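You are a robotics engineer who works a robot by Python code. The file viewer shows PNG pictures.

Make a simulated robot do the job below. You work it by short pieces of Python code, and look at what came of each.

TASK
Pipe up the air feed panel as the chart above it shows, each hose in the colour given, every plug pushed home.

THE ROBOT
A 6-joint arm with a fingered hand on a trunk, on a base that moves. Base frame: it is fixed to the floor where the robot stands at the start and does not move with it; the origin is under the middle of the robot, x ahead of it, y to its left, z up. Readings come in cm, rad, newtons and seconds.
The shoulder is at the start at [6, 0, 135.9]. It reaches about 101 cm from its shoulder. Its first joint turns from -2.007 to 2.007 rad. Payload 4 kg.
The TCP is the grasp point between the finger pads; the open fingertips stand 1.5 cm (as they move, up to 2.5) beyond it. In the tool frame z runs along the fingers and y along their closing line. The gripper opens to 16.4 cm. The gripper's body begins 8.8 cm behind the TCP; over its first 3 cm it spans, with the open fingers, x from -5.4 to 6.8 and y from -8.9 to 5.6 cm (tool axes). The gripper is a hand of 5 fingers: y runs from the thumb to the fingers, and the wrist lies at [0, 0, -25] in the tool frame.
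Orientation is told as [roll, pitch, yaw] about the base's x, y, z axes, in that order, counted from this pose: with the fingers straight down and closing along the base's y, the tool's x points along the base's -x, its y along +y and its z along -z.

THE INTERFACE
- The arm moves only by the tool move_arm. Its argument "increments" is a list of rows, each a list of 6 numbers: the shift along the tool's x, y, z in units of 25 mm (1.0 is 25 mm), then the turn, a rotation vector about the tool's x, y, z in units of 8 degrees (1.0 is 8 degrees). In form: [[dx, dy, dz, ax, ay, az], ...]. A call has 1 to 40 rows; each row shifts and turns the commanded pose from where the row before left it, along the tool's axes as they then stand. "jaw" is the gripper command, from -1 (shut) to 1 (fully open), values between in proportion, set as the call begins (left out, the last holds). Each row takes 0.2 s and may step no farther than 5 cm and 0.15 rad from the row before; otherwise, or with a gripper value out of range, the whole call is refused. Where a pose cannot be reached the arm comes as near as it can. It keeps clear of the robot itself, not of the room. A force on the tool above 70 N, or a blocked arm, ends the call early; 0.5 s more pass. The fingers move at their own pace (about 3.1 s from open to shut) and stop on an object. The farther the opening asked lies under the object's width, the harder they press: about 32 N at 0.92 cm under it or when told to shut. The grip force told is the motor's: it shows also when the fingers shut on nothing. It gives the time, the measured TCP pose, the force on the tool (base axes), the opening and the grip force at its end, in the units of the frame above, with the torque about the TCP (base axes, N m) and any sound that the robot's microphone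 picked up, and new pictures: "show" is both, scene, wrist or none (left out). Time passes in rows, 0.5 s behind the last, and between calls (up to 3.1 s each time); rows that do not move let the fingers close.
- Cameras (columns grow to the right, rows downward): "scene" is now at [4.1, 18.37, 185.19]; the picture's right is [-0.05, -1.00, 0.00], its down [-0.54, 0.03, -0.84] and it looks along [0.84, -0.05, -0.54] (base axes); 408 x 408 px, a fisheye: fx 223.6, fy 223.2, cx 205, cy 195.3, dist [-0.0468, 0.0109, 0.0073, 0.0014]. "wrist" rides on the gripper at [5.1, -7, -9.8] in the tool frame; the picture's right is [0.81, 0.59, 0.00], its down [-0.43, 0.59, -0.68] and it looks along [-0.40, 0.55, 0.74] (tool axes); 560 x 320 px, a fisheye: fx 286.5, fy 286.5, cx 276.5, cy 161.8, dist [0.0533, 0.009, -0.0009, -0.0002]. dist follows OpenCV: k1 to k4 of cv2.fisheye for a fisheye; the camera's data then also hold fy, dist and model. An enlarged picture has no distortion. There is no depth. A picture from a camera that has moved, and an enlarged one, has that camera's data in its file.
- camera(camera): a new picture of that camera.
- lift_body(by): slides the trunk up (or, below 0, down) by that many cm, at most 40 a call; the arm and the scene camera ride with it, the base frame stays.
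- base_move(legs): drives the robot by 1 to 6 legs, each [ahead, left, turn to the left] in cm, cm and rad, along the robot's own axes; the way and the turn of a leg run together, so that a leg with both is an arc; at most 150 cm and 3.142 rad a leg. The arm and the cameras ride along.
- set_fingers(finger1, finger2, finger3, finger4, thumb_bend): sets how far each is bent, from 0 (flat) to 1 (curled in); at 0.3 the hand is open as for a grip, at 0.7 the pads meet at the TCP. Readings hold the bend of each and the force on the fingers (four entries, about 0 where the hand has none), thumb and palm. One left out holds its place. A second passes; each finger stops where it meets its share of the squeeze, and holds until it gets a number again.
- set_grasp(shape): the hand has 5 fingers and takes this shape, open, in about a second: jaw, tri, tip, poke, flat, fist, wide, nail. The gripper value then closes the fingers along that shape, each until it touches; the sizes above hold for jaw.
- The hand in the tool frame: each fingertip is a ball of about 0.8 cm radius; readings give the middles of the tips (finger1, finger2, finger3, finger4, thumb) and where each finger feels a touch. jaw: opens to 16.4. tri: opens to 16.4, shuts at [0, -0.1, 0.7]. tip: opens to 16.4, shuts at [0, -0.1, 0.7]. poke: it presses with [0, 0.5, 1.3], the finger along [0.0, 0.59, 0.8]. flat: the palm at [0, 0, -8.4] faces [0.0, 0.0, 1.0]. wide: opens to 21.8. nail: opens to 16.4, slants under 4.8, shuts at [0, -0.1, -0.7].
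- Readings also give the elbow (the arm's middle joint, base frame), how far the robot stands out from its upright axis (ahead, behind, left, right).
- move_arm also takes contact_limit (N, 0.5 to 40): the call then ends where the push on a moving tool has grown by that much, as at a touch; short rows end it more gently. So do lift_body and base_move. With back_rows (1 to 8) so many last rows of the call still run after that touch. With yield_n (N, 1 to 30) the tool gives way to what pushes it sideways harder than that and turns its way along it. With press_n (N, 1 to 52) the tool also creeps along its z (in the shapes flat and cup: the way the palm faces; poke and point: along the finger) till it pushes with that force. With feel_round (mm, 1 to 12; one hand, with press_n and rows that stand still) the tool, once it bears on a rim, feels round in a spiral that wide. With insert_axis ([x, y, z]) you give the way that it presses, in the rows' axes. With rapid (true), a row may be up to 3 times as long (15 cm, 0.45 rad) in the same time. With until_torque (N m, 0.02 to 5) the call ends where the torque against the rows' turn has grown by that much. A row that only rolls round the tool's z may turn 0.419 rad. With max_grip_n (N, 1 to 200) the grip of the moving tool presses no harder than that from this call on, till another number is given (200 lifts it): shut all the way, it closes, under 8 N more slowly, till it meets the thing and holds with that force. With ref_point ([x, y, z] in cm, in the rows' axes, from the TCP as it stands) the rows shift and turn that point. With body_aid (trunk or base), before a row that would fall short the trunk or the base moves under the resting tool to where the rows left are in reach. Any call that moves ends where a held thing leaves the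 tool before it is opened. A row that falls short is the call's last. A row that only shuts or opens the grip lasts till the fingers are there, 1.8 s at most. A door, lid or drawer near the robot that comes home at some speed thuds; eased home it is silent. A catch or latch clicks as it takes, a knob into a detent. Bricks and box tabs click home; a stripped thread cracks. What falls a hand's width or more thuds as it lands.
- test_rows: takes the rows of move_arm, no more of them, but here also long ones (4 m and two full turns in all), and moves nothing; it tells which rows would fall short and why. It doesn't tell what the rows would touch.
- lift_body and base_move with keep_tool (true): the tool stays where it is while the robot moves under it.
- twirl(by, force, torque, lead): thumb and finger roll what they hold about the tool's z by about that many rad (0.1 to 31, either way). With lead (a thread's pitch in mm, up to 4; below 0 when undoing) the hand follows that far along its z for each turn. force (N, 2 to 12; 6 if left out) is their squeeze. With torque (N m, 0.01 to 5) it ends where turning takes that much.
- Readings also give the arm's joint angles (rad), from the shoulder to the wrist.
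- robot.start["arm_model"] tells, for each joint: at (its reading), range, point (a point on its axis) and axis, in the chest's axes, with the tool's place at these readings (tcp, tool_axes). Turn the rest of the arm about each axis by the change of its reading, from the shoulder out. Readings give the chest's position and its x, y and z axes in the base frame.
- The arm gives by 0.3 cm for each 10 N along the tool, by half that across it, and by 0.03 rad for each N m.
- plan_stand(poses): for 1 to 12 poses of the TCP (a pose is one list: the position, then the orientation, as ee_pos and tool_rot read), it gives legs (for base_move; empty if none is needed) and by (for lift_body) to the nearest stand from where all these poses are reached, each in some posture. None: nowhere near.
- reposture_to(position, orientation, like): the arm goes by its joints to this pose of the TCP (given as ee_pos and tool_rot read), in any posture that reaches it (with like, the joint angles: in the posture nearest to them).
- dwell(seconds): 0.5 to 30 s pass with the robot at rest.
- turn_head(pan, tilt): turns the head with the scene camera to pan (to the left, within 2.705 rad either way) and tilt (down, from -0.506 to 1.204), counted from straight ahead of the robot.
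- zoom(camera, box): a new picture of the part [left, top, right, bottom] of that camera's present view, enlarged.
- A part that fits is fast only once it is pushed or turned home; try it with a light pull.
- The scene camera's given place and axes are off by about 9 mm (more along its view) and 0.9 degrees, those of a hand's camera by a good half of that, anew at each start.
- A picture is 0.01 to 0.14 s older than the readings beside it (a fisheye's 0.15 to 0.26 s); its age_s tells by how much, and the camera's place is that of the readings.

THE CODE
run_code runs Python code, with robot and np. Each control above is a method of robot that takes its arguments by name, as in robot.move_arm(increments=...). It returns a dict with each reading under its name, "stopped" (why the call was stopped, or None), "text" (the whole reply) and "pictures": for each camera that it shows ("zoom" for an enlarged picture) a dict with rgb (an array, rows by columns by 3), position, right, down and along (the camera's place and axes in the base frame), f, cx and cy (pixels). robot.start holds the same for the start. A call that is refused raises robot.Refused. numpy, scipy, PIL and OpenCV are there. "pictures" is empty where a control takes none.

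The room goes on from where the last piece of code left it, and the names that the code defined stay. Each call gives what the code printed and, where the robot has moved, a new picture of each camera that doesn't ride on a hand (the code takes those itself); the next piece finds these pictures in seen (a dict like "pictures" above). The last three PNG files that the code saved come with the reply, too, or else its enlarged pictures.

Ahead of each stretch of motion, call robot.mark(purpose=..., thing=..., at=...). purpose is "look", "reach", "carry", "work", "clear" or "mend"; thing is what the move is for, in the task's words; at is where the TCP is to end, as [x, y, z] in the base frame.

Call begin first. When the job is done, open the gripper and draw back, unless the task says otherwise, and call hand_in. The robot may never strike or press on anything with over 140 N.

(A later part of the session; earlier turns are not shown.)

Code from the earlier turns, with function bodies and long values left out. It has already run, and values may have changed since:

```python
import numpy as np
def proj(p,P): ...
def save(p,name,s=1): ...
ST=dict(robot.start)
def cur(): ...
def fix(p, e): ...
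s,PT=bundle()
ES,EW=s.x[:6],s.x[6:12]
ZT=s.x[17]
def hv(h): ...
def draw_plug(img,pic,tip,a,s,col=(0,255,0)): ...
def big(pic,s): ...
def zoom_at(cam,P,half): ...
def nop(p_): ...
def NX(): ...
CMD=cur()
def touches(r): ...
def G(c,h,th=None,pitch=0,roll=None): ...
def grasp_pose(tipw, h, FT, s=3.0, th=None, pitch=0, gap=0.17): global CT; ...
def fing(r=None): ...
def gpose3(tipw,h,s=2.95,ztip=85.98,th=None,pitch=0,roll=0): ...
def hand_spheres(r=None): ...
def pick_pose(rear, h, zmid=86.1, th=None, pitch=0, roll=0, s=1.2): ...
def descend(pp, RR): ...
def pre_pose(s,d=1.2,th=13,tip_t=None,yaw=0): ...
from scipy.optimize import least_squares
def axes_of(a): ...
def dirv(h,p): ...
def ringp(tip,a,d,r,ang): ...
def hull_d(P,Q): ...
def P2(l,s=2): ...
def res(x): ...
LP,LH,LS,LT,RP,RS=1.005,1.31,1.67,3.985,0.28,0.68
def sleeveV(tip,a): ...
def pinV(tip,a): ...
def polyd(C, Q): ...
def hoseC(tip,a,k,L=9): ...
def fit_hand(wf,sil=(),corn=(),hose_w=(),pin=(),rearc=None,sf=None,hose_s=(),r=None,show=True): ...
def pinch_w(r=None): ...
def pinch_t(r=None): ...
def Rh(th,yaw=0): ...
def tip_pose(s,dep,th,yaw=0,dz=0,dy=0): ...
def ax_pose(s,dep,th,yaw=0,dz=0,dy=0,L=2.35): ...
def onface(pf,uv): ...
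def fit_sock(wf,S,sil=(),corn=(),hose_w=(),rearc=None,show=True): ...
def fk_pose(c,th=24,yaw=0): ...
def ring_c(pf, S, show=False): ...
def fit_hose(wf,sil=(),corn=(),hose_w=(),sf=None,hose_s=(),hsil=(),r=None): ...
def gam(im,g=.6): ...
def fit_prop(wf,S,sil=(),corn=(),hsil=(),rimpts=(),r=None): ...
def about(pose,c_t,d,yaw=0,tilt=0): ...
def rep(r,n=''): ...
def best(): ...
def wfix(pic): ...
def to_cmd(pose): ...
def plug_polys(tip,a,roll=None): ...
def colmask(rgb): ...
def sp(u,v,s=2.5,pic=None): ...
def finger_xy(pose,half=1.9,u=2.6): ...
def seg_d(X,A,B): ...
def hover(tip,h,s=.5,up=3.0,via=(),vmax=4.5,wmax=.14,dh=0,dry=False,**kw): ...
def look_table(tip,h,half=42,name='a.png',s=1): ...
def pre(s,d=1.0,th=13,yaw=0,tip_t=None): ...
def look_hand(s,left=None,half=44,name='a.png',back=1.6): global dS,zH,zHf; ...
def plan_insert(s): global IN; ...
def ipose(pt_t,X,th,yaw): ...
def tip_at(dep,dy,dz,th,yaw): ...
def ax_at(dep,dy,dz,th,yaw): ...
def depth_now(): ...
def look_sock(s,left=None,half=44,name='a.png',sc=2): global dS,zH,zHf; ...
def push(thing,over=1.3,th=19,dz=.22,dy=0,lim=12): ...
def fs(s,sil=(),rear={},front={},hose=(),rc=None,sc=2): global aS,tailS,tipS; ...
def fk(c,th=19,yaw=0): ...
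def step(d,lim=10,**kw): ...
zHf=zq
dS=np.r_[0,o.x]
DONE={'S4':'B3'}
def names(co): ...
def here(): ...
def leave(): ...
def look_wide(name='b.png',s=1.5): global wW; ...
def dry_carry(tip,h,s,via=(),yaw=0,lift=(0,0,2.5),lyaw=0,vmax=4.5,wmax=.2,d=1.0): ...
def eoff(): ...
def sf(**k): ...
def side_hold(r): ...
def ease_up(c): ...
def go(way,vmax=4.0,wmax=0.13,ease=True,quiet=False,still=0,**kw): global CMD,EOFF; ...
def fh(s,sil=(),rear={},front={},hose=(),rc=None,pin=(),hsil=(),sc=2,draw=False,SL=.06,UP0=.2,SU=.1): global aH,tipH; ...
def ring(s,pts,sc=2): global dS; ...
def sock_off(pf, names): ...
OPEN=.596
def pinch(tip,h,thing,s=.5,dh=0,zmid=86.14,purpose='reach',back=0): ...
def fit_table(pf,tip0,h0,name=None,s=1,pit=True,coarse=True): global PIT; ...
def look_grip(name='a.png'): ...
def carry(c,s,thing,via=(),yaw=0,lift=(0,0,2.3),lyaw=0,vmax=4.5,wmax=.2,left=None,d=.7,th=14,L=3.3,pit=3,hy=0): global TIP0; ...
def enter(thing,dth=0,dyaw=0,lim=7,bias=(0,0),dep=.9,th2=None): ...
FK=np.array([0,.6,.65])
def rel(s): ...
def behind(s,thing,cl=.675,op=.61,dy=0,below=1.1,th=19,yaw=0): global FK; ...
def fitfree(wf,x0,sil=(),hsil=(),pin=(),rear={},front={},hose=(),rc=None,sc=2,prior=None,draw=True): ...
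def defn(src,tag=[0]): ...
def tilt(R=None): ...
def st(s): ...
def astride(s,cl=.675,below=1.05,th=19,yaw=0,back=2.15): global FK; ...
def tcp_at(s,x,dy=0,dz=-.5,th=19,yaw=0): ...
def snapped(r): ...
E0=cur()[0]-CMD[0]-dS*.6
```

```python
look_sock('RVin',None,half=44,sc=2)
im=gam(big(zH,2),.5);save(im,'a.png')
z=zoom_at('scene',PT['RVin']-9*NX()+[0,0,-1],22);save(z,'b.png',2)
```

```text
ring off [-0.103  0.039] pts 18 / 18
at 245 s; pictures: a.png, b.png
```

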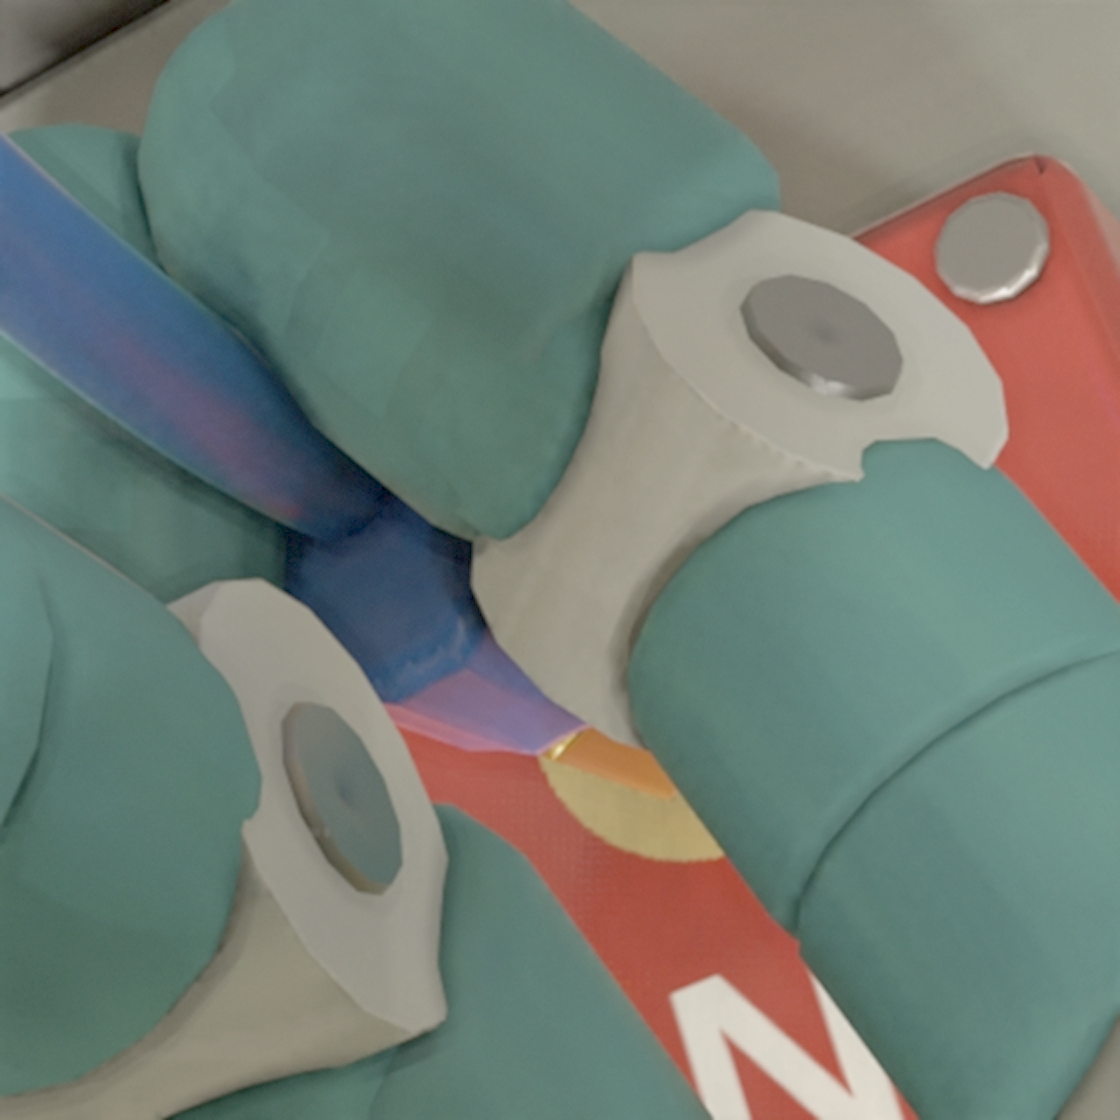

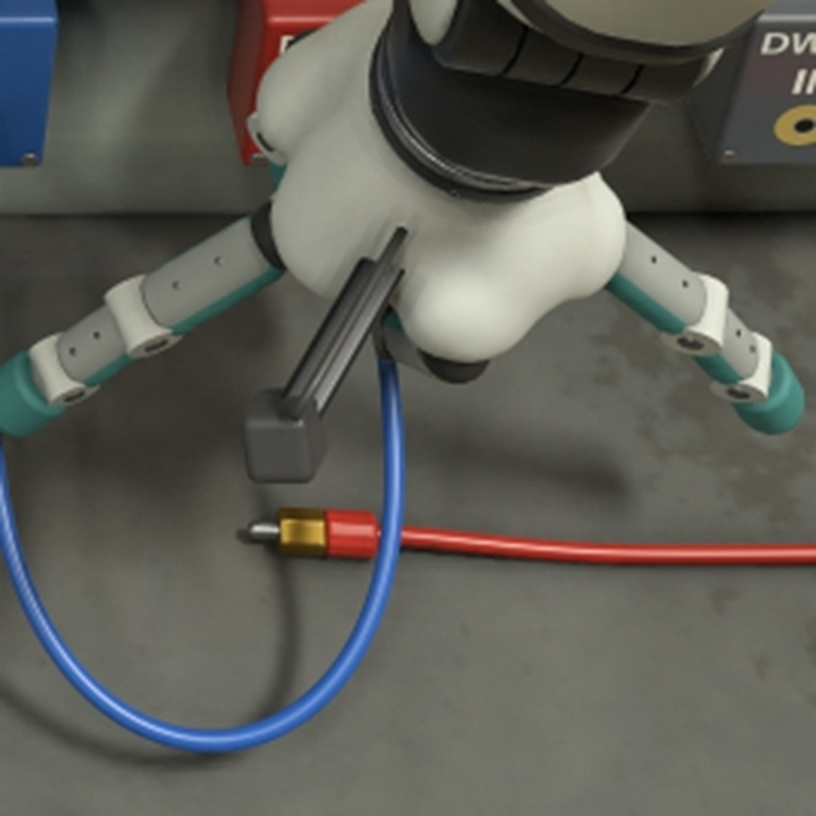

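```python
ring('RVin',[(541,757),(565,805),(610,843),(670,861),(722,857)]);S=PT['RVin']+dS
for pr in (None,lambda t,a:[(t-S)[1]/.06,(t-S)[2]/.06]):
    t_,a_,b=fitfree(zHf,np.r_[S+.2*NX(),0,-10],sil=[(286,575),(392,722),(475,751),(538,755)],rear={1:(556,760)},front={1:(678,797)},hose=[(20,245),(150,365),(280,458)],rc=(340,485),prior=pr)
    print(t_-S,t_-LT*a_-S)
T=np.array(ST['fingertips'])[1:3]@cur()[1].T+cur()[0];print(T-S)
```

```text
ring [-0.09  0.05] max 0.3
tip [84.78 -4.66 94.51] head 0.5 pitch -9.1 roll 1.23 curv [ 0.05 -0.06] sd [0.53 0.26 0.27 1.48 1.34] rms 1.97 max 6.2
[-1.091  0.881  0.729] [-5.026  0.947  1.359]
tip [86.49 -5.42 93.76] head 1.7 pitch -6.4 roll 1.04 curv [ 0.02 -0.15] sd [0.25 0.08 0.06 1.94 2.03] rms 2.05 max 4.6
[ 0.626  0.118 -0.029] [-3.334  0.101  0.416]
[[-4.715  0.982 -1.065]
 [-4.68  -0.65  -1.044]]
at 245 s; pictures: b.png
```

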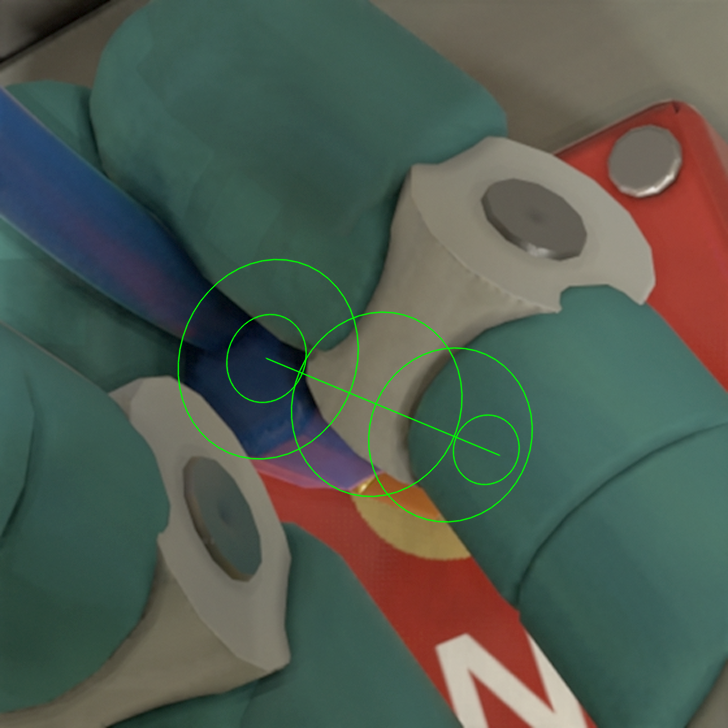

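```python
z=zoom_at('wrist',PT['RVin']-2.6*NX()+[0,0,.6],26);zf=fix(z,EW)
im=gam(big(z,2),.45);save(im,'a.png')
```

```text
at 245 s; pictures: a.png
```

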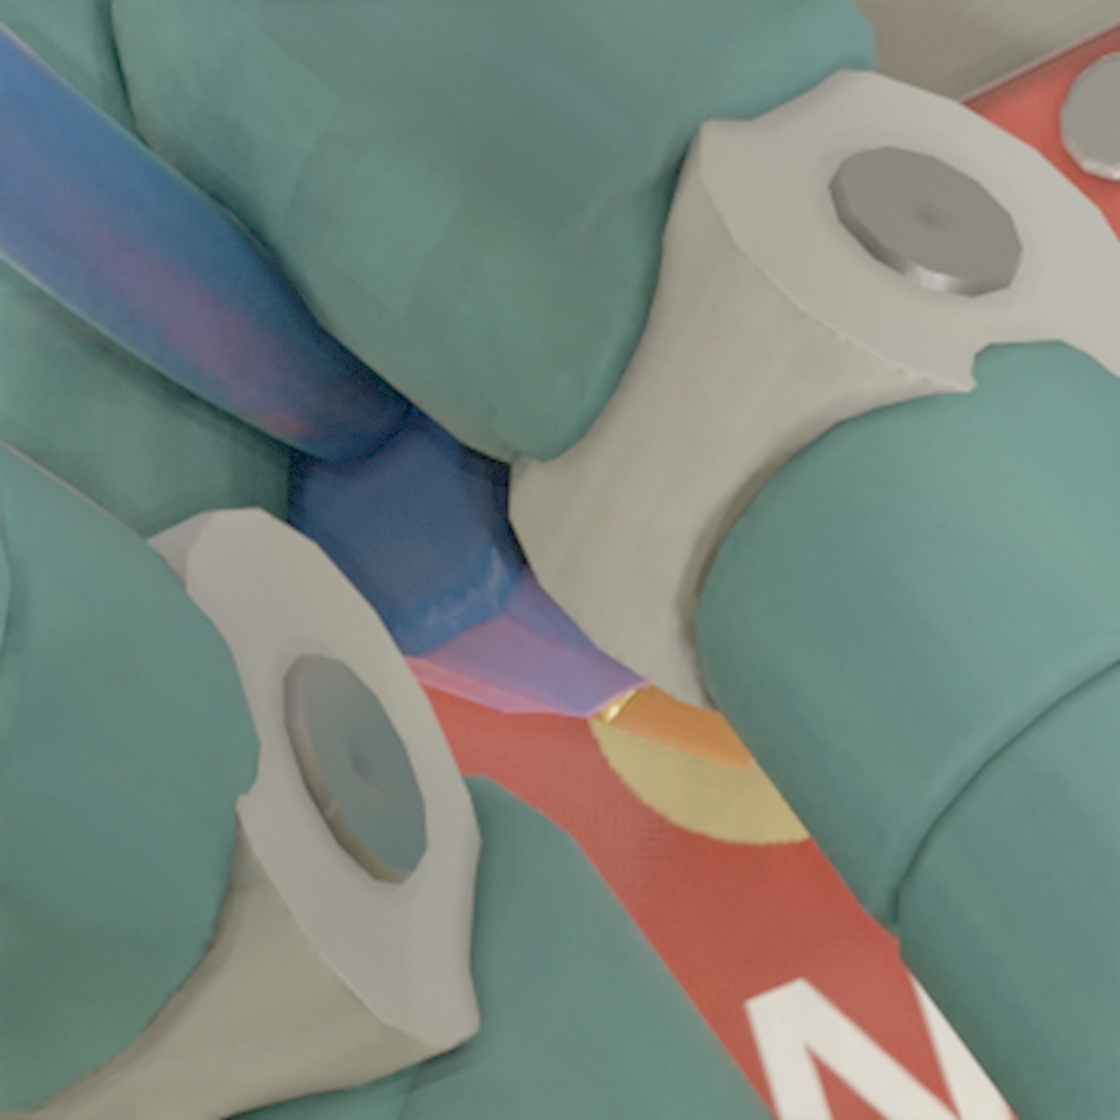

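```python
rim=P2([(410,655),(500,613),(527,568),(289,512)]);fr=P2([(590,716),(645,682)]);sil=P2([(440,688),(508,712),(560,715)])
def rs(x,pr):
    tip=x[:3];a=dirv(x[3],x[4]);pxcm=zf['f']/14;out=[]
    out.append(polyd(proj(zf,ringp(tip,a,LT-.1,.68,np.linspace(0,2*np.pi,49))),rim)/pxcm/.025)
    out.append(polyd(proj(zf,ringp(tip,a,LP+LH+.1,.68,np.linspace(0,2*np.pi,49))),fr)/pxcm/.025)
    out.append(hull_d(proj(zf,plug_polys(tip,a,x[5])[0]),sil)/pxcm/.02)
    out.append((proj(zf,ringp(tip,a,LP+LH,RS,x[5]+np.pi/3))[0]-P2((607,724)))/pxcm/.03)
    out.append((proj(zf,ringp(tip,a,LP,RS,x[5]+np.pi/3))[0]-P2((748,769)))/pxcm/.03)
    tl=tip-LT*a-S;out.append([(tl[1]-.15)/.15])
    if pr: out.append([(tip-S)[1]/.08,(tip-S)[2]/.08])
    return np.concatenate([np.ravel(o) for o in out])
for pr in(0,1):
    b=min([least_squares(rs,np.r_[S+.1*NX(),0,p0,ro],args=(pr,)) for ro in(.5,.9,1.3) for p0 in(-5,-20)],key=lambda o:o.cost);x=b.x;t_=x[:3];a_=dirv(x[3],x[4])
    print(np.round(t_-S,2),np.round(x[3:],2),'tail',np.round(t_-LT*a_-S,2),'rms %.2f'%np.sqrt(np.mean(b.fun**2)),np.round(np.sqrt(np.diag(np.linalg.inv(b.jac.T@b.jac))),2))
im=gam(big(zf,1.3),.5);draw_plug(im,zf,t_,a_,1.3);save(im,'b.png')
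```

```text
[ 1.1  -0.27 -0.28] [-0.85 -5.04  0.76] tail [-2.87 -0.21  0.07] rms 1.42 [0.28 0.15 0.13 1.69 0.82 0.09]
[ 0.65 -0.04 -0.06] [-0.59 -5.11  0.81] tail [-3.32 -0.    0.3 ] rms 1.42 [0.16 0.06 0.06 1.32 0.81 0.07]
at 245 s; pictures: b.png
```

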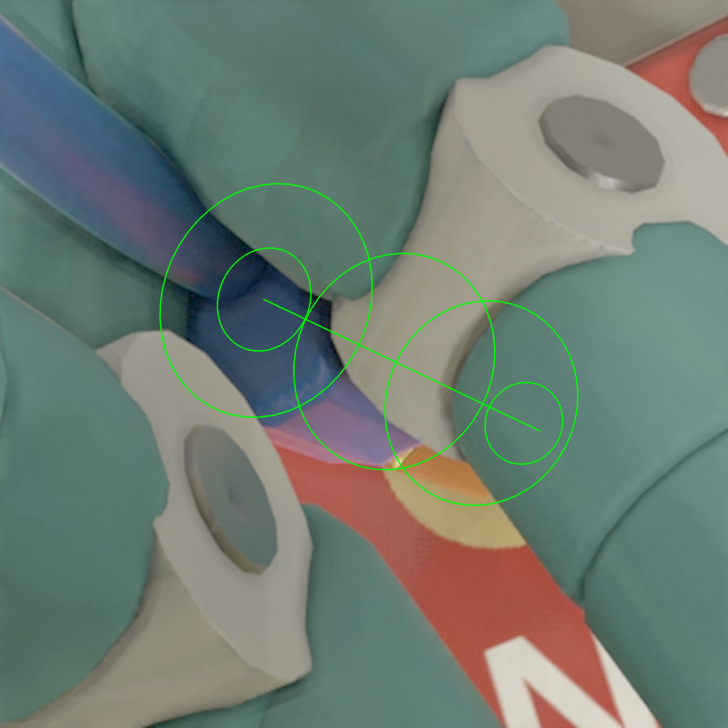

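```python
r=sf(finger2=.71,finger3=.71);st('RVin')
E0=cur()[0]-CMD[0]-dS*.5
r=go([tcp_at('RVin',-5.2,0,-.55),tcp_at('RVin',-4.0,0,-.5)],vmax=.45,ease=False,contact_limit=16);st('RVin')
look_sock('RVin',None,half=44,sc=1.5)
```

```text
t 246.3 fingers | stop:  | pos [80.13, -5.42, 93.1] err [ 0.29 -0.14  0.2 ] F [2.4, -0.3, -0.5] ff [0.0, 0.0, 0.0, 0.0, 0.1] j6 0.272 []
   tips [[0.64, 0.81, 0.7], [-0.66, 0.6, 0.75]] touch [0, 0] bend [0.68, 0.69] rel [-4.84  0.09 -1.14] tcp -5.74 th 18.8
t 247.6 4 | stop:  | pos [81.04, -5.25, 93.0] err [-0.54  0.   -0.06] F [-7.2, 0.2, 0.8] ff [0.0, 0.4, 3.3, 0.0, 0.0] j6 0.3 []
   tips [[0.67, 0.14, 0.47], [-0.42, 0.06, 0.4]] touch [[0.5, 0.93, 0.28], [-0.55, 1.27, -0.23]] bend [0.71, 0.72] rel [-4.59  0.41 -1.17] tcp -4.83 th 18.4
   ring off [ 0.173 -0.079] pts 29 / 29
at 248 s; pictures: scene, a.png
```

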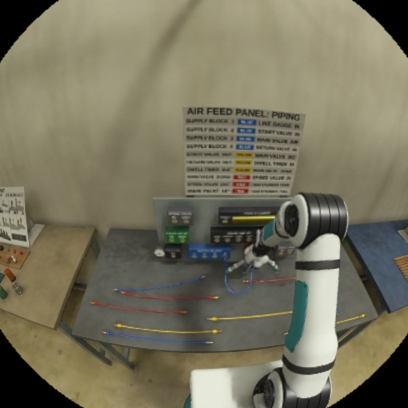

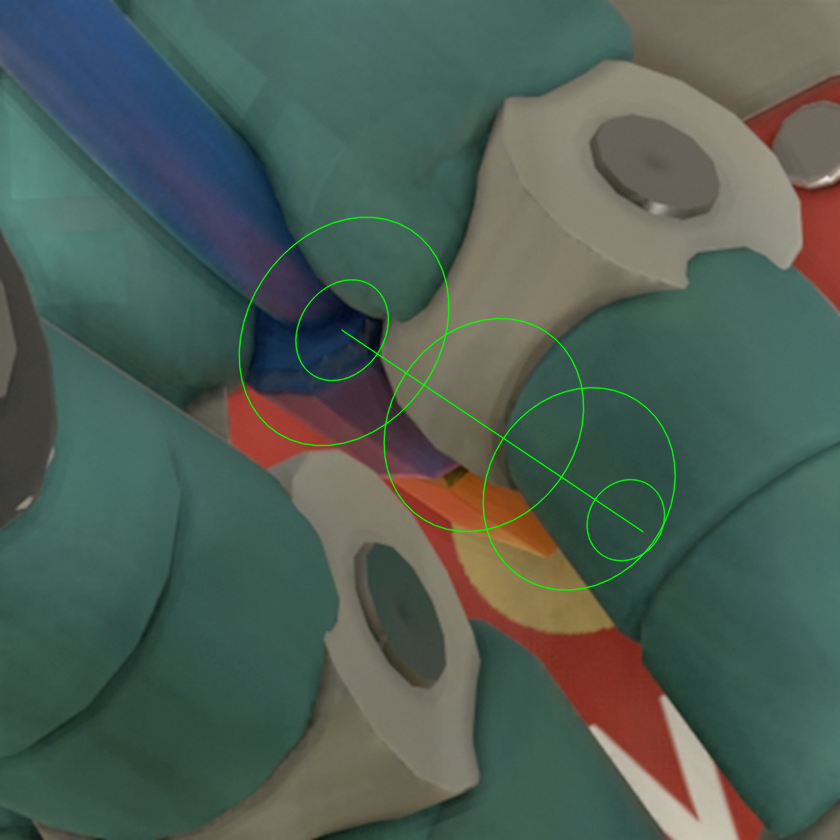

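```python
r=go([(CMD[0]+[1.0,-.12,.1],CMD[1])],vmax=.35,ease=False,contact_limit=14);st('RVin')
look_sock('RVin',None,half=44,sc=1.5)
```

```text
t 248.8 3 | stop:  | pos [82.09, -5.19, 92.88] err [-0.49  0.18 -0.28] F [-12.1, 1.1, -1.6] ff [0.0, 6.7, 8.5, 0.1, 0.0] j6 0.326 ['heard: snap']
   tips [[0.14, -0.07, 0.28], [-0.94, 1.08, 0.98]] touch [[0.21, 1.06, 0.02], [-0.82, 1.54, 0.24]] bend [0.73, 0.65] rel [-3.12 -0.33 -1.22] tcp -3.78 th 18.2
   ring off [0.278 0.312] pts 8 / 9
at 249 s; pictures: scene, a.png
```

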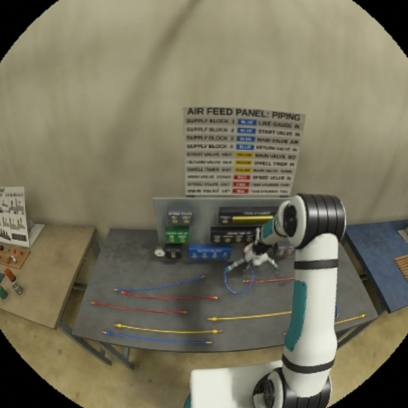

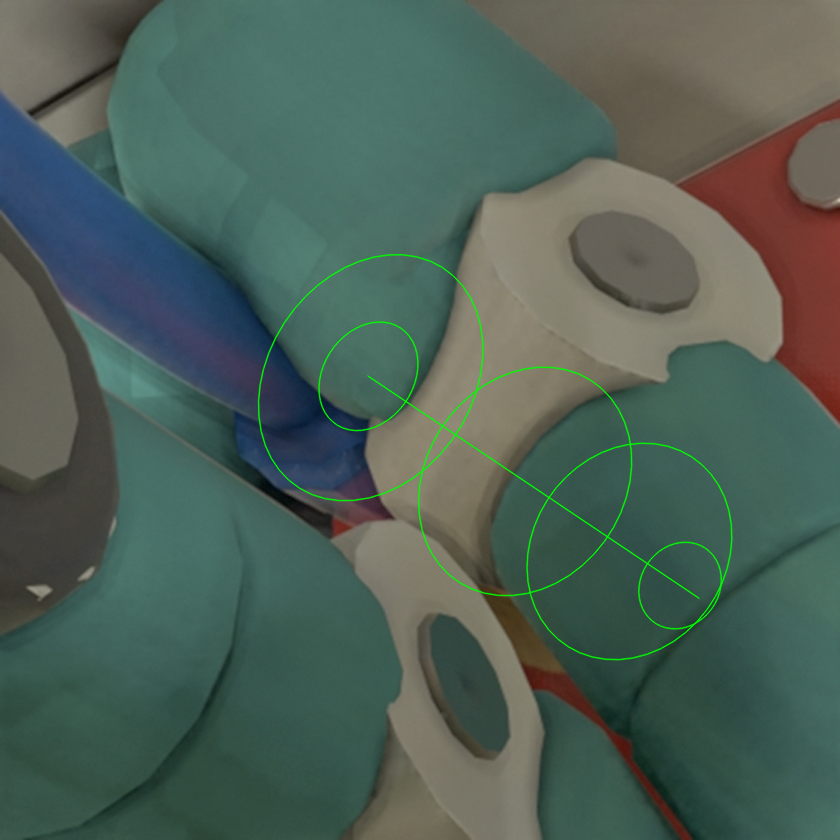

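```python
def tug(s,thing,back=2.5):
    p,R=CMD;robot.mark(purpose='work',thing=thing+', light pull',at=[float(x) for x in p-back*NX()])
    r=go([(p-back*NX(),R)],vmax=.9,ease=False);st(s);Fx=r['wrist_force'][0]
    robot.mark(purpose='clear',thing=thing,at=[float(x) for x in CMD[0]])
    if (cur()[0]-PT[s])@NX()>-4.5: r=go([(CMD[0]-1.0*NX(),CMD[1])],vmax=1,ease=False)
    sf(finger2=OPEN,finger3=OPEN);look_sock(s,None,half=48,sc=1.5);return Fx
tug('RVin','blue hose plug in RETURN VALVE IN')
DONE['RVin']='B3'
```

```text
t 250.4 3 | stop: stopped in row 3: the held thing left the tool; the commanded pose is  | pos [80.48, -5.5, 92.94] err [0. 0. 0.] F [0.1, -1.7, -1.3] ff [0.0, 0.0, 3.5, 0.0, 0.1] j6 0.284 []
   tips [[0.75, 0.47, 0.63], [-0.53, 2.11, 1.24]] touch [None, [-0.17, 2.45, 0.26]] bend [0.7, 0.62] rel [-3.87 -0.26 -1.58] tcp -5.38 th 18.7
t 251.7 fingers | stop:  | pos [80.64, -5.42, 93.18] err [0.16 0.08 0.24] F [0.5, -0.1, -0.4] ff [0.0, 0.0, 0.0, 0.0, 0.0] j6 0.283 []
   ring off [-0.027  0.06 ] pts 32 / 42
at 252 s; pictures: scene, a.png
```

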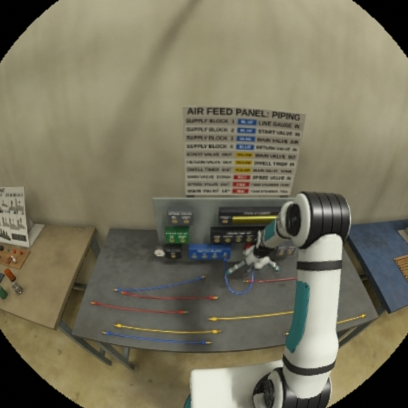

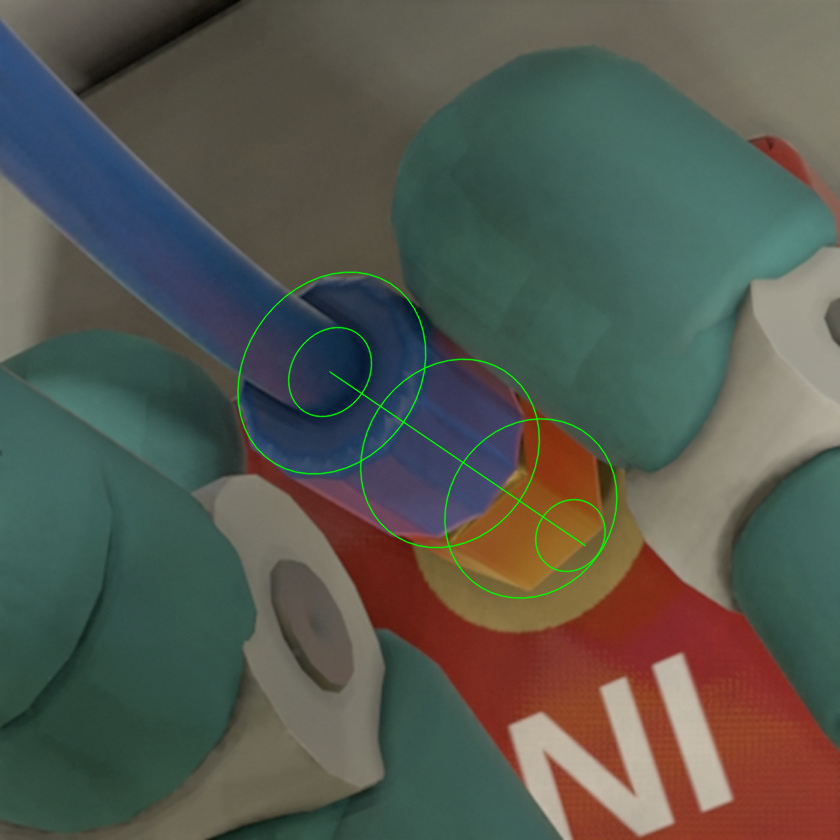

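```python
tip=np.array([57.1,-28.9,ZT]);h=-92
robot.mark(purpose='reach',thing='yellow hose, first plug',at=[float(x) for x in pick_pose(tip-LT*hv(h),h,s=.7)[0]])
via=[leave(),G([70,-14,96],-35)]
hover(tip,h,s=.7,up=2.2,via=via,dry=True)
r=hover(tip,h,s=.7,up=2.2,via=via,still=1)
tip,h=look_table(tip,h,half=44,s=1.2)
```

```text
14 rows {'table': (2.1, 'f2', 13), 'panel': (5.23, 'f2', 0), 'blocks': (1.86, 'f2', 0), 'barrel': (6.25, 'wrist', 0)}
every row is in reach
fingertips at the last pose, as now bent (base frame): [[68.4, -20.3, 88.2], [58.8, -26.3, 88.4], [55.2, -26.2, 88.3], [46.1, -19.5, 88.2], [57.0, -25.2, 92.9]]
14 rows {'table': (2.1, 'f2', 13), 'panel': (5.23, 'f2', 0), 'blocks': (1.86, 'f2', 0), 'barrel': (6.25, 'wrist', 0)}
t 254.9 15 | stop:  | pos [56.97, -23.65, 88.2] err [-0.15  0.06  0.06] F [-0.5, 0.0, -0.7] ff [0.0, 0.0, 0.0, 0.0, 0.0] j6 0.333 []
   table plug [ 57.06 -28.64  85.69] h -93.9 pitch -3.7 fill 0.98
at 255 s; pictures: scene, a.png
```

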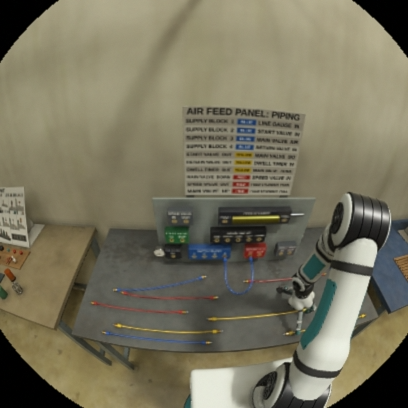

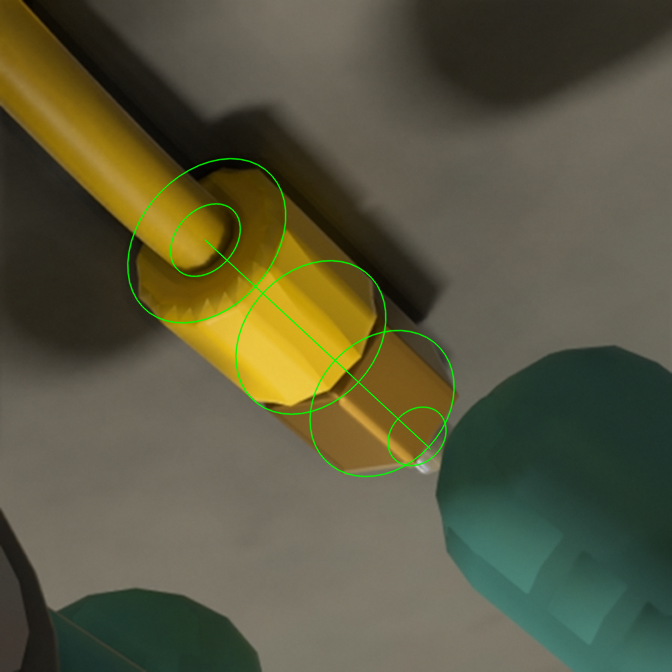

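```python
def look_flat(tip,h,half=44,name='a.png',s=1.2):
    z=zoom_at('wrist',tip-2.3*hv(h),half);return fit_table(wfix(z),tip,h,name,s,pit=False,coarse=False)
tip[2]=ZT
tip,h=look_flat(tip,h)
viaC=[G([61,-30,91.5],-62),G([71,-26,94.5],-20)]
TIP0=np.array([0,1.12,1.33])+3.4*np.array([0,np.cos(np.radians(12)),np.sin(np.radians(12))]);TILT=13
dry_carry(tip,h,'DTin',via=viaC,lift=(0.3,-.8,2.3),lyaw=5,d=.7)
```

```text
table plug [ 57.09 -28.74  85.75] h -92.1 pitch 0.0 fill 0.97
11 rows; pick {'table': (0.14, 'f2', 0), 'panel': (19.51, 'f1', 0), 'blocks': (17.05, 'f1', 0), 'barrel': (22.69, 'wrist', 0)} 
 carry {'table': (3.6, 'f2', 0), 'panel': (5.34, 'f2', 9), 'blocks': (1.94, 'f2', 9), 'barrel': (5.89, 'wrist', 9)} pin max x -0.70
every row is in reach
at 255 s; pictures: scene, a.png
```

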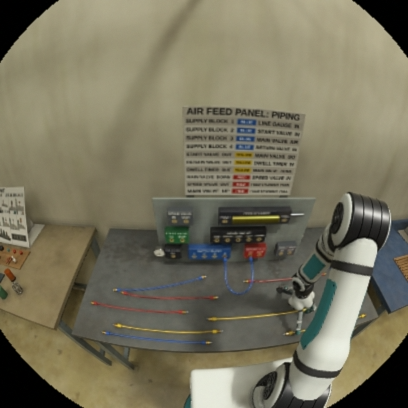

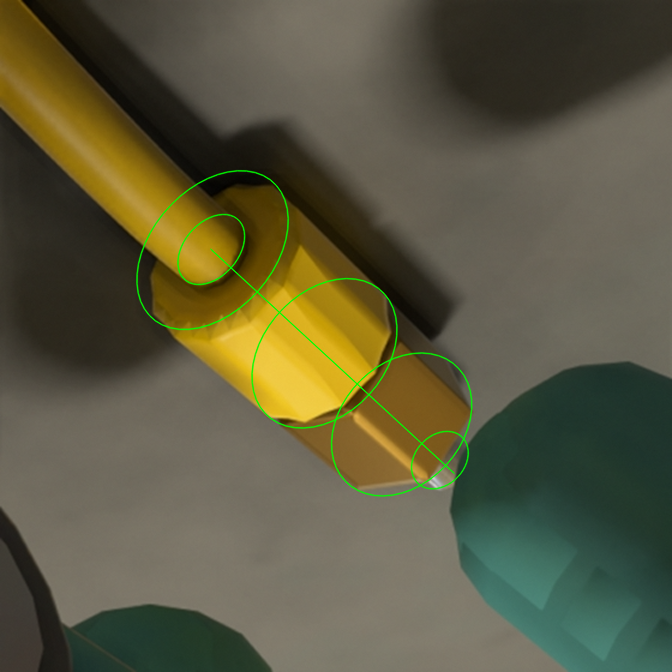

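```python
ok,c=pinch(tip,h,'yellow hose, first plug',s=.68,zmid=86.15);print(ok)
L0,y0=look_grip('b.png')
if ok and 3.05<L0<3.7:
    r=carry(c,'DTin','yellow hose plug to DWELL TIMER IN',via=[G([66,-25.5,92.8],-45,th=14)],yaw=3,lift=(.3,-.4,2.3),lyaw=4,th=12.5,L=L0-.1,pit=5.5,hy=-3,d=.7)
```

```text
t 255.9 3 | stop:  | pos [57.41, -23.39, 86.37] err [0.13 0.13 0.2 ] F [-0.1, 0.8, -0.1] ff [0.1, 0.1, 0.0, 0.0, 0.0] j6 0.318 []
t 257.2 fingers | stop:  | pos [57.34, -23.52, 86.62] err [ 0.06 -0.    0.45] F [-0.1, -0.7, 8.7] ff [0.0, 6.7, 8.3, 0.0, 0.0] j6 0.325 []
   tips [[1.17, 1.21, 1.07], [-1.35, 1.32, 1.26]] touch [[0.59, 1.27, 1.12], [-0.91, 1.41, 1.29]]
t 257.7 1 | stop:  | pos [57.36, -23.4, 86.79] err [0.08 0.12 0.26] F [-0.4, -1.7, 4.9] ff [0.0, 7.4, 7.7, 0.0, 0.1] j6 0.326 []
   tips [[1.04, 1.29, 1.19], [-1.26, 1.39, 1.26]] touch [[0.62, 1.34, 1.27], [-0.68, 1.38, 1.32]]
True
   table plug [ 56.71 -28.95  85.74] h -95.1 pitch -0.8 fill 0.99
   pinch to tip 3.95, yaw in hand -3.2
at 258 s; pictures: scene, b.png
```

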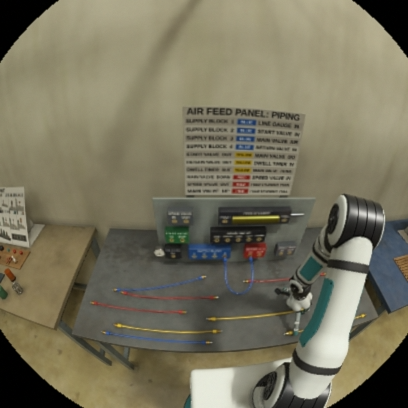

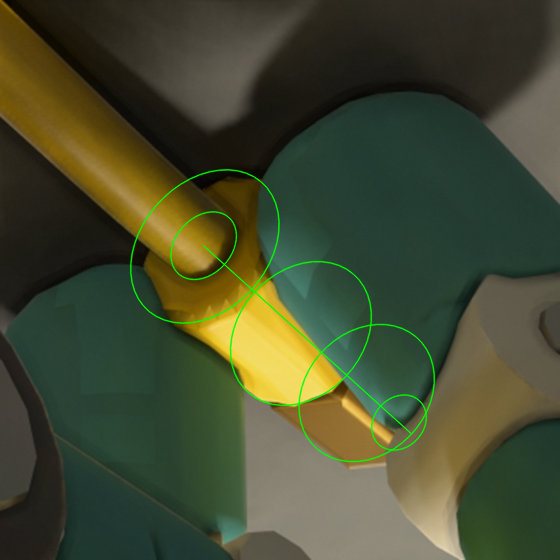

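```python
robot.mark(purpose='mend',thing='yellow hose, first plug',at=[float(x) for x in CMD[0]+.6*hv(h)])
r=sf(finger2=.605,finger3=.605)
tip2,h2=look_flat(tip,h,name='c.png',s=1)
ok,c=pinch(tip2,h2,'yellow hose, first plug',s=1.2,zmid=86.2,purpose='mend');print(ok)
L0,y0=look_grip('b.png')
if ok and 3.05<L0<3.7:
    r=carry(c,'DTin','yellow hose plug to DWELL TIMER IN',via=[G([66,-25.5,92.8],-45,th=14)],yaw=3,lift=(.3,-.4,2.3),lyaw=4,th=12.5,L=L0-.1,pit=5.5,hy=-3,d=.7)
```

```text
t 258.9 fingers | stop:  | pos [57.27, -23.39, 86.58] err [-0.01  0.13  0.05] F [-1.0, -0.1, 0.6] ff [0.1, 0.0, 0.0, 0.0, 0.0] j6 0.321 []
   table plug [ 57.14 -28.94  85.75] h -91.3 pitch 0.0 fill 0.99
t 259.5 2 | stop:  | pos [57.22, -24.26, 86.28] err [0.   0.01 0.04] F [-0.4, -1.3, -0.3] ff [0.0, 0.0, 0.1, 0.1, 0.0] j6 0.312 []
t 260.8 fingers | stop:  | pos [57.17, -24.27, 86.71] err [-0.05 -0.    0.47] F [-1.0, -2.8, 9.7] ff [0.0, 8.3, 8.0, 0.0, 0.0] j6 0.321 []
   tips [[1.23, 1.34, 1.18], [-1.21, 1.42, 1.22]] touch [[0.73, 1.21, 1.31], [-0.7, 1.34, 1.26]]
t 261.2 1 | stop:  | pos [57.21, -24.25, 86.69] err [-0.01  0.02  0.05] F [0.0, -0.8, 1.6] ff [0.0, 6.9, 6.7, 0.0, 0.0] j6 0.321 []
   tips [[1.23, 1.32, 1.22], [-1.19, 1.3, 1.18]] touch [[0.6, 1.36, 1.31], [-0.75, 1.32, 1.28]]
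True
   table plug [ 57.06 -28.55  85.73] h -91.4 pitch -1.2 fill 0.99
   pinch to tip 2.72, yaw in hand 0.0
at 261 s; pictures: scene, c.png, b.png
```

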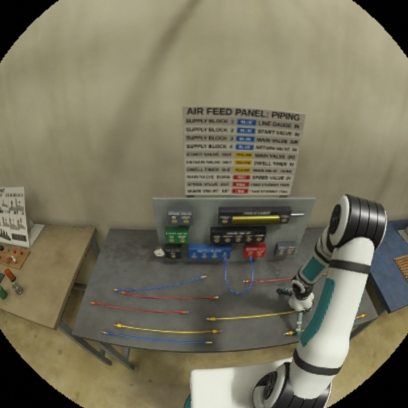

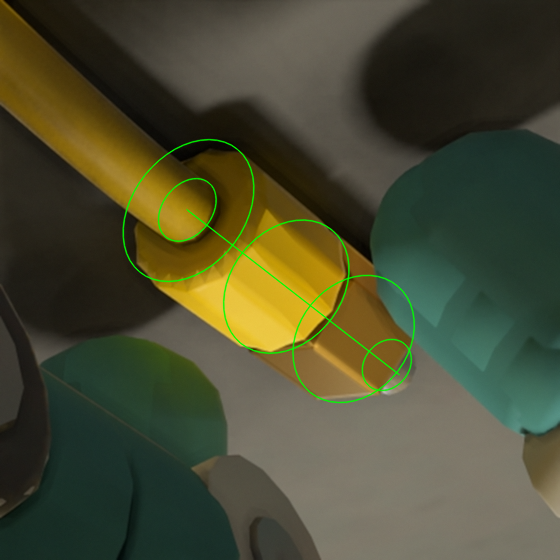

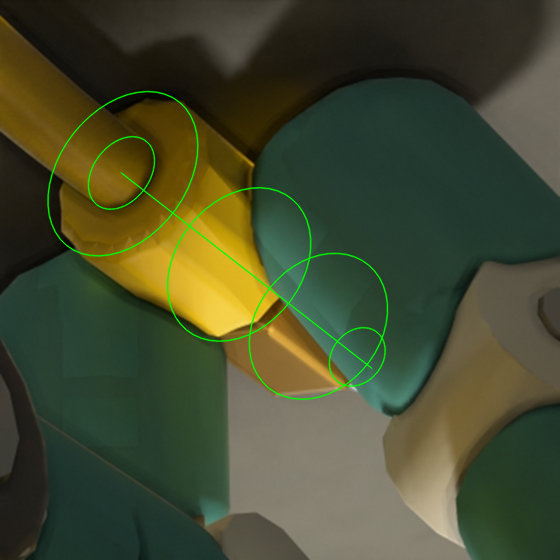

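```python
r=sf(finger2=.61,finger3=.61)
tip2,h2=look_flat(tip,h,name='c.png',s=1)
ok,c=pinch(tip2,h2,'yellow hose, first plug',s=.78,zmid=86.33,purpose='mend');print(ok)
L0,y0=look_grip('b.png')
if ok and 2.95<L0<3.7:
    r=carry(c,'DTin','yellow hose plug to DWELL TIMER IN',via=[G([66,-25.5,92.8],-45,th=14)],yaw=3,lift=(.3,-.4,2.3),lyaw=4,th=12.5,L=L0-.1,pit=5.5,hy=-3,d=.7)
```

```text
t 262.4 fingers | stop:  | pos [57.23, -24.18, 86.74] err [0.01 0.09 0.1 ] F [-0.7, -0.3, -0.4] ff [0.1, 0.1, 0.0, 0.1, 0.0] j6 0.318 []
   table plug [ 57.08 -28.73  85.75] h -90.7 pitch 0.0 fill 0.99
t 263.3 2 | stop:  | pos [57.31, -23.4, 86.37] err [ 0.17  0.2  -0.08] F [0.4, 0.3, -0.1] ff [0.0, 0.0, 0.0, 0.1, 0.0] j6 0.312 []
t 264.5 fingers | stop:  | pos [57.31, -23.57, 86.78] err [0.17 0.03 0.33] F [-0.5, -1.8, 12.0] ff [0.1, 9.7, 9.9, 0.0, 0.0] j6 0.319 []
   tips [[1.11, 1.28, 1.19], [-1.12, 1.27, 1.15]] touch [[0.71, 1.24, 1.47], [-0.67, 1.17, 1.4]]
t 264.9 1 | stop:  | pos [57.28, -23.47, 87.14] err [0.14 0.13 0.17] F [-0.1, -1.8, 5.3] ff [0.0, 5.4, 6.1, 0.1, 0.1] j6 0.323 []
   tips [[1.11, 1.28, 1.19], [-0.97, 1.25, 1.07]] touch [[0.69, 1.12, 1.61], [-0.64, 1.12, 1.56]]
True
   table plug [ 56.9  -28.7   85.72] h -93.6 pitch -1.7 fill 0.99
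   pinch to tip 3.71, yaw in hand -2.9
at 265 s; pictures: scene, c.png, b.png
```

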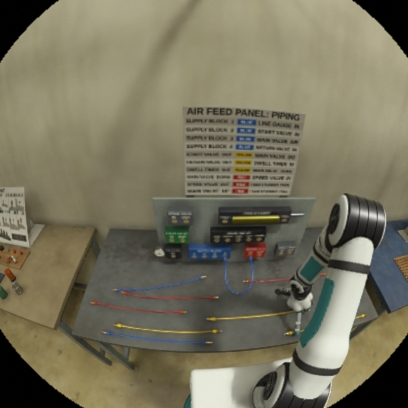

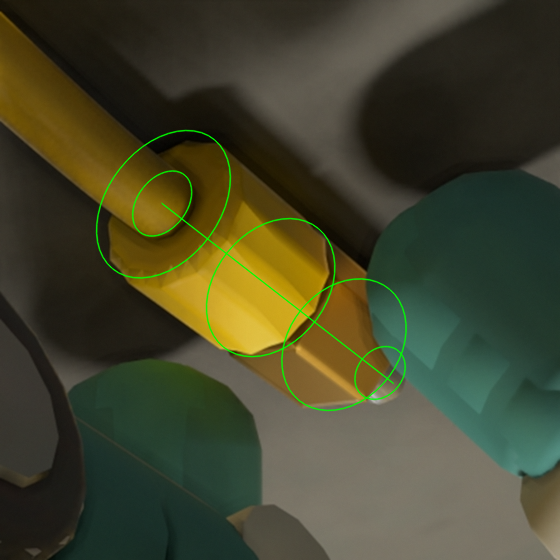

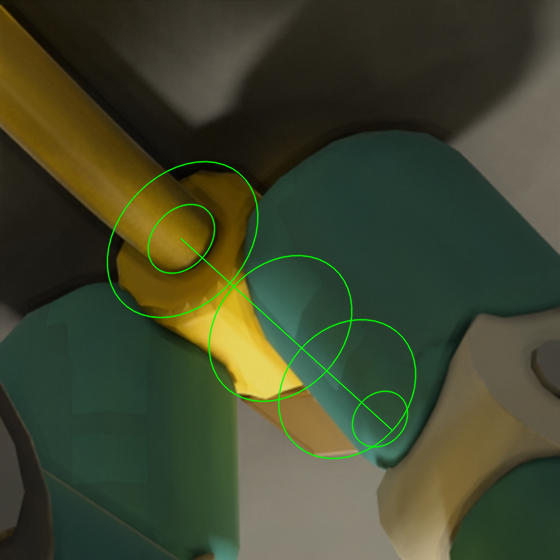

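```python
c=(CMD[0]+.35*hv(h)+[0,0,-.75],CMD[1])
r=go([c],vmax=.45,ease=False,contact_limit=12);print('   tips',r['fingertips'][1:3],'touch',(touches(r) or [0]*3)[1:3]);c=CMD
L0,y0=look_grip('b.png')
```

```text
t 266.1 2 | stop: stopped in row 2: the force on the tool changed by as much as was aske | pos [57.23, -23.65, 87.12] err [0. 0. 0.] F [-0.9, -1.1, 7.4] ff [0.0, 7.4, 7.7, 0.0, 0.0] j6 0.321 []
   tips [[1.13, 1.1, 1.07], [-0.9, 1.13, 1.09]] touch [[0.68, 1.14, 1.51], [-0.48, 1.09, 1.61]]
   table plug [ 57.21 -28.46  85.74] h -91.7 pitch -0.5 fill 0.99
   pinch to tip 3.42, yaw in hand -1.0
at 266 s; pictures: scene, b.png
```

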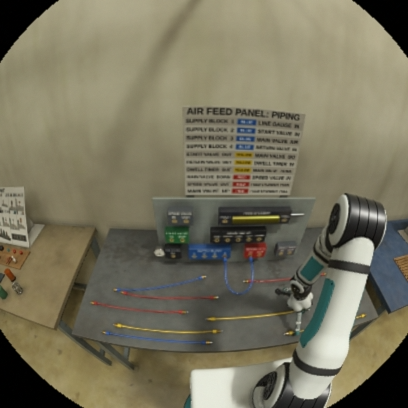

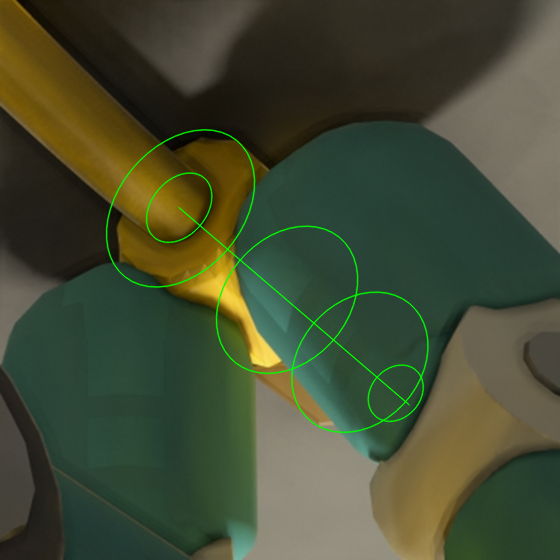

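```python
defn('''
def toff(r=None):
    r=r or ST;t=touches(r)
    if not t or not t[1] or not t[2]: return None
    T=np.array(r['fingertips']);R=rpy2R(r['tool_rot']);d=[R@(np.array(t[i])-T[i]) for i in(1,2)]
    return round(float(-(d[0][2]+d[1][2])/2),2)
def pinch(tip,h,thing,s=.88,dh=0,zmid=86.13,purpose='reach',back=0):
    pose=about(pick_pose(tip-LT*hv(h),h,zmid=zmid,s=s),CT,[0,0,0],dh)
    robot.mark(purpose=purpose,thing=thing,at=[float(x) for x in pose[0]])
    c=to_cmd(pose);way=[c] if np.linalg.norm((c[0]-CMD[0])[:2])<.9 else [(c[0]+[0,0,1.4]-back*hv(h),c[1]),c]
    r=go(way,vmax=1.5,ease=True)
    dz=pose[0][2]-(.6*cur()[0][2]+.4*(CMD[0]+eoff())[2])
    if dz>.2 or dz<-.13: c=(c[0]+[0,0,dz],c[1]);r=go([c],vmax=1,ease=False)
    r=sf(finger2=SQ,finger3=SQ);ok=side_hold(r);print('   tips',r['fingertips'][1:3],'touch',(touches(r) or [0]*3)[1:3],'drop',toff())
    if not ok and r['wrist_force'][2]>3: ok,c=ease_up(c);print('   drop',toff())
    return ok and toff()<.22,c
''')
r=sf(finger2=.605,finger3=.605)
tip2,h2=look_flat(tip,h,name='c.png',s=1)
ok,c=pinch(tip2,h2,'yellow hose, first plug',s=.9,zmid=86.12,purpose='mend');print(ok)
L0,y0=look_grip('b.png')
if ok and 2.95<L0<3.7:
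    r=carry(c,'DTin','yellow hose plug to DWELL TIMER IN',via=[G([66,-25.5,92.8],-45,th=14)],yaw=3,lift=(.3,-.4,2.6),lyaw=4,th=12.5,L=L0-.1,pit=5.5,hy=-3,d=.7)
```

```text
t 267.4 fingers | stop:  | pos [57.16, -23.47, 86.86] err [-0.07  0.18 -0.26] F [0.3, 0.9, -0.2] ff [0.1, 0.1, 0.0, 0.1, 0.0] j6 0.316 []
   table plug [ 57.11 -28.61  85.75] h -91.5 pitch 0.0 fill 0.99
t 268.2 2 | stop:  | pos [57.27, -23.68, 86.25] err [-0.05  0.04 -0.31] F [0.2, -0.5, -0.3] ff [0.0, 0.1, 0.0, 0.1, 0.1] j6 0.305 []
t 269.5 fingers | stop:  | pos [57.22, -23.68, 86.63] err [-0.1   0.04  0.07] F [-1.2, -2.2, 11.2] ff [0.0, 9.4, 9.7, 0.1, 0.1] j6 0.314 []
   tips [[1.27, 1.42, 1.18], [-1.23, 1.41, 1.19]] touch [[0.84, 1.39, 1.44], [-0.85, 1.48, 1.34]] drop 0.19
True
   table plug [ 57.04 -28.05  85.7 ] h -93.2 pitch -3.2 fill 0.99
   pinch to tip 2.68, yaw in hand -1.7
at 269 s; pictures: scene, c.png, b.png
```

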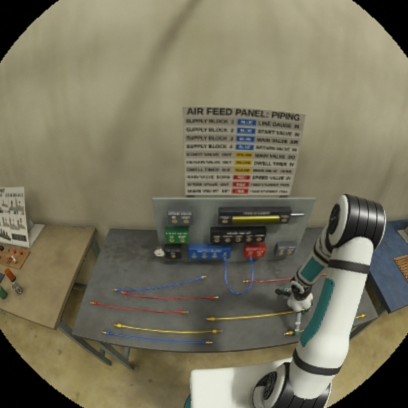

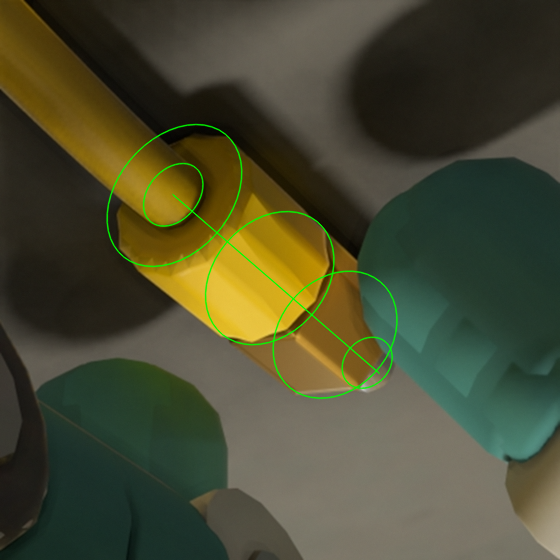

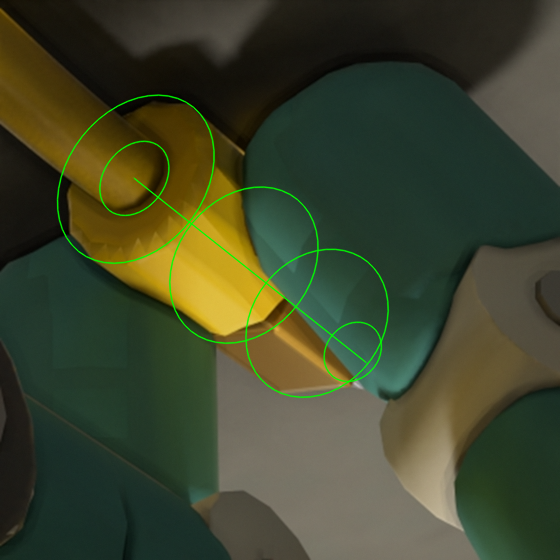

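```python
defn('''
def look_grip(name='a.png'):
    p,R=cur();a0=R@frame_t(AL,13)[:,0];h0=np.degrees(np.arctan2(a0[1],a0[0]));t0=pinch_w()+3.3*hv(h0);t0[2]=ZT
    z=zoom_at('wrist',t0-2.4*hv(h0),40);zf=fix(z,EW)
    t1,h1=fit_table(zf,t0,h0,name,1,coarse=False);a=dirv(h1,PIT);l,u=axes_of(a)
    m=t1-3.2*a;ry=m-zf['position'];ry/=np.linalg.norm(ry);e=pinch_w()-m
    A=np.array([ry@l/.08,ry@u/.12]);b=np.array([(e@l)/.08,(e@u-.22)/.12]);k=A@b/(A@A);e=e-k*ry
    L=3.2-e@a;print('   pinch to tip %.2f (table %.2f), lat %.2f up %.2f, yaw in hand %.1f'%(L,(t1-pinch_w())@a,e@l,e@u,h1-h0));return L,h1-h0
''')
L0,y0=look_grip('b.png')
r=carry(c,'DTin','yellow hose plug to DWELL TIMER IN',via=[G([66,-25.5,92.8],-45,th=14)],yaw=3,lift=(.3,-.4,2.6),lyaw=4,th=12.5,L=3.05,pit=5.5,hy=-3,d=.7)
```

```text
table plug [ 57.02 -28.    85.68] h -94.0 pitch -4.3 fill 0.99
   pinch to tip 2.79 (table 2.64), lat 0.06 up 0.14, yaw in hand -2.5
t 271.9 11 | stop:  | pos [80.07, -21.04, 94.88] err [-0.33 -0.08 -0.14] F [0.4, 0.1, -0.1] ff [0.0, 5.9, 6.0, 0.1, 0.0] j6 0.578 []
   tips [[1.18, 1.33, 1.2], [-1.22, 1.19, 1.15]] touch [[0.62, 1.1, 1.49], [-0.71, 1.3, 1.39]]
   no ring
at 272 s; pictures: scene, b.png, a.png
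```

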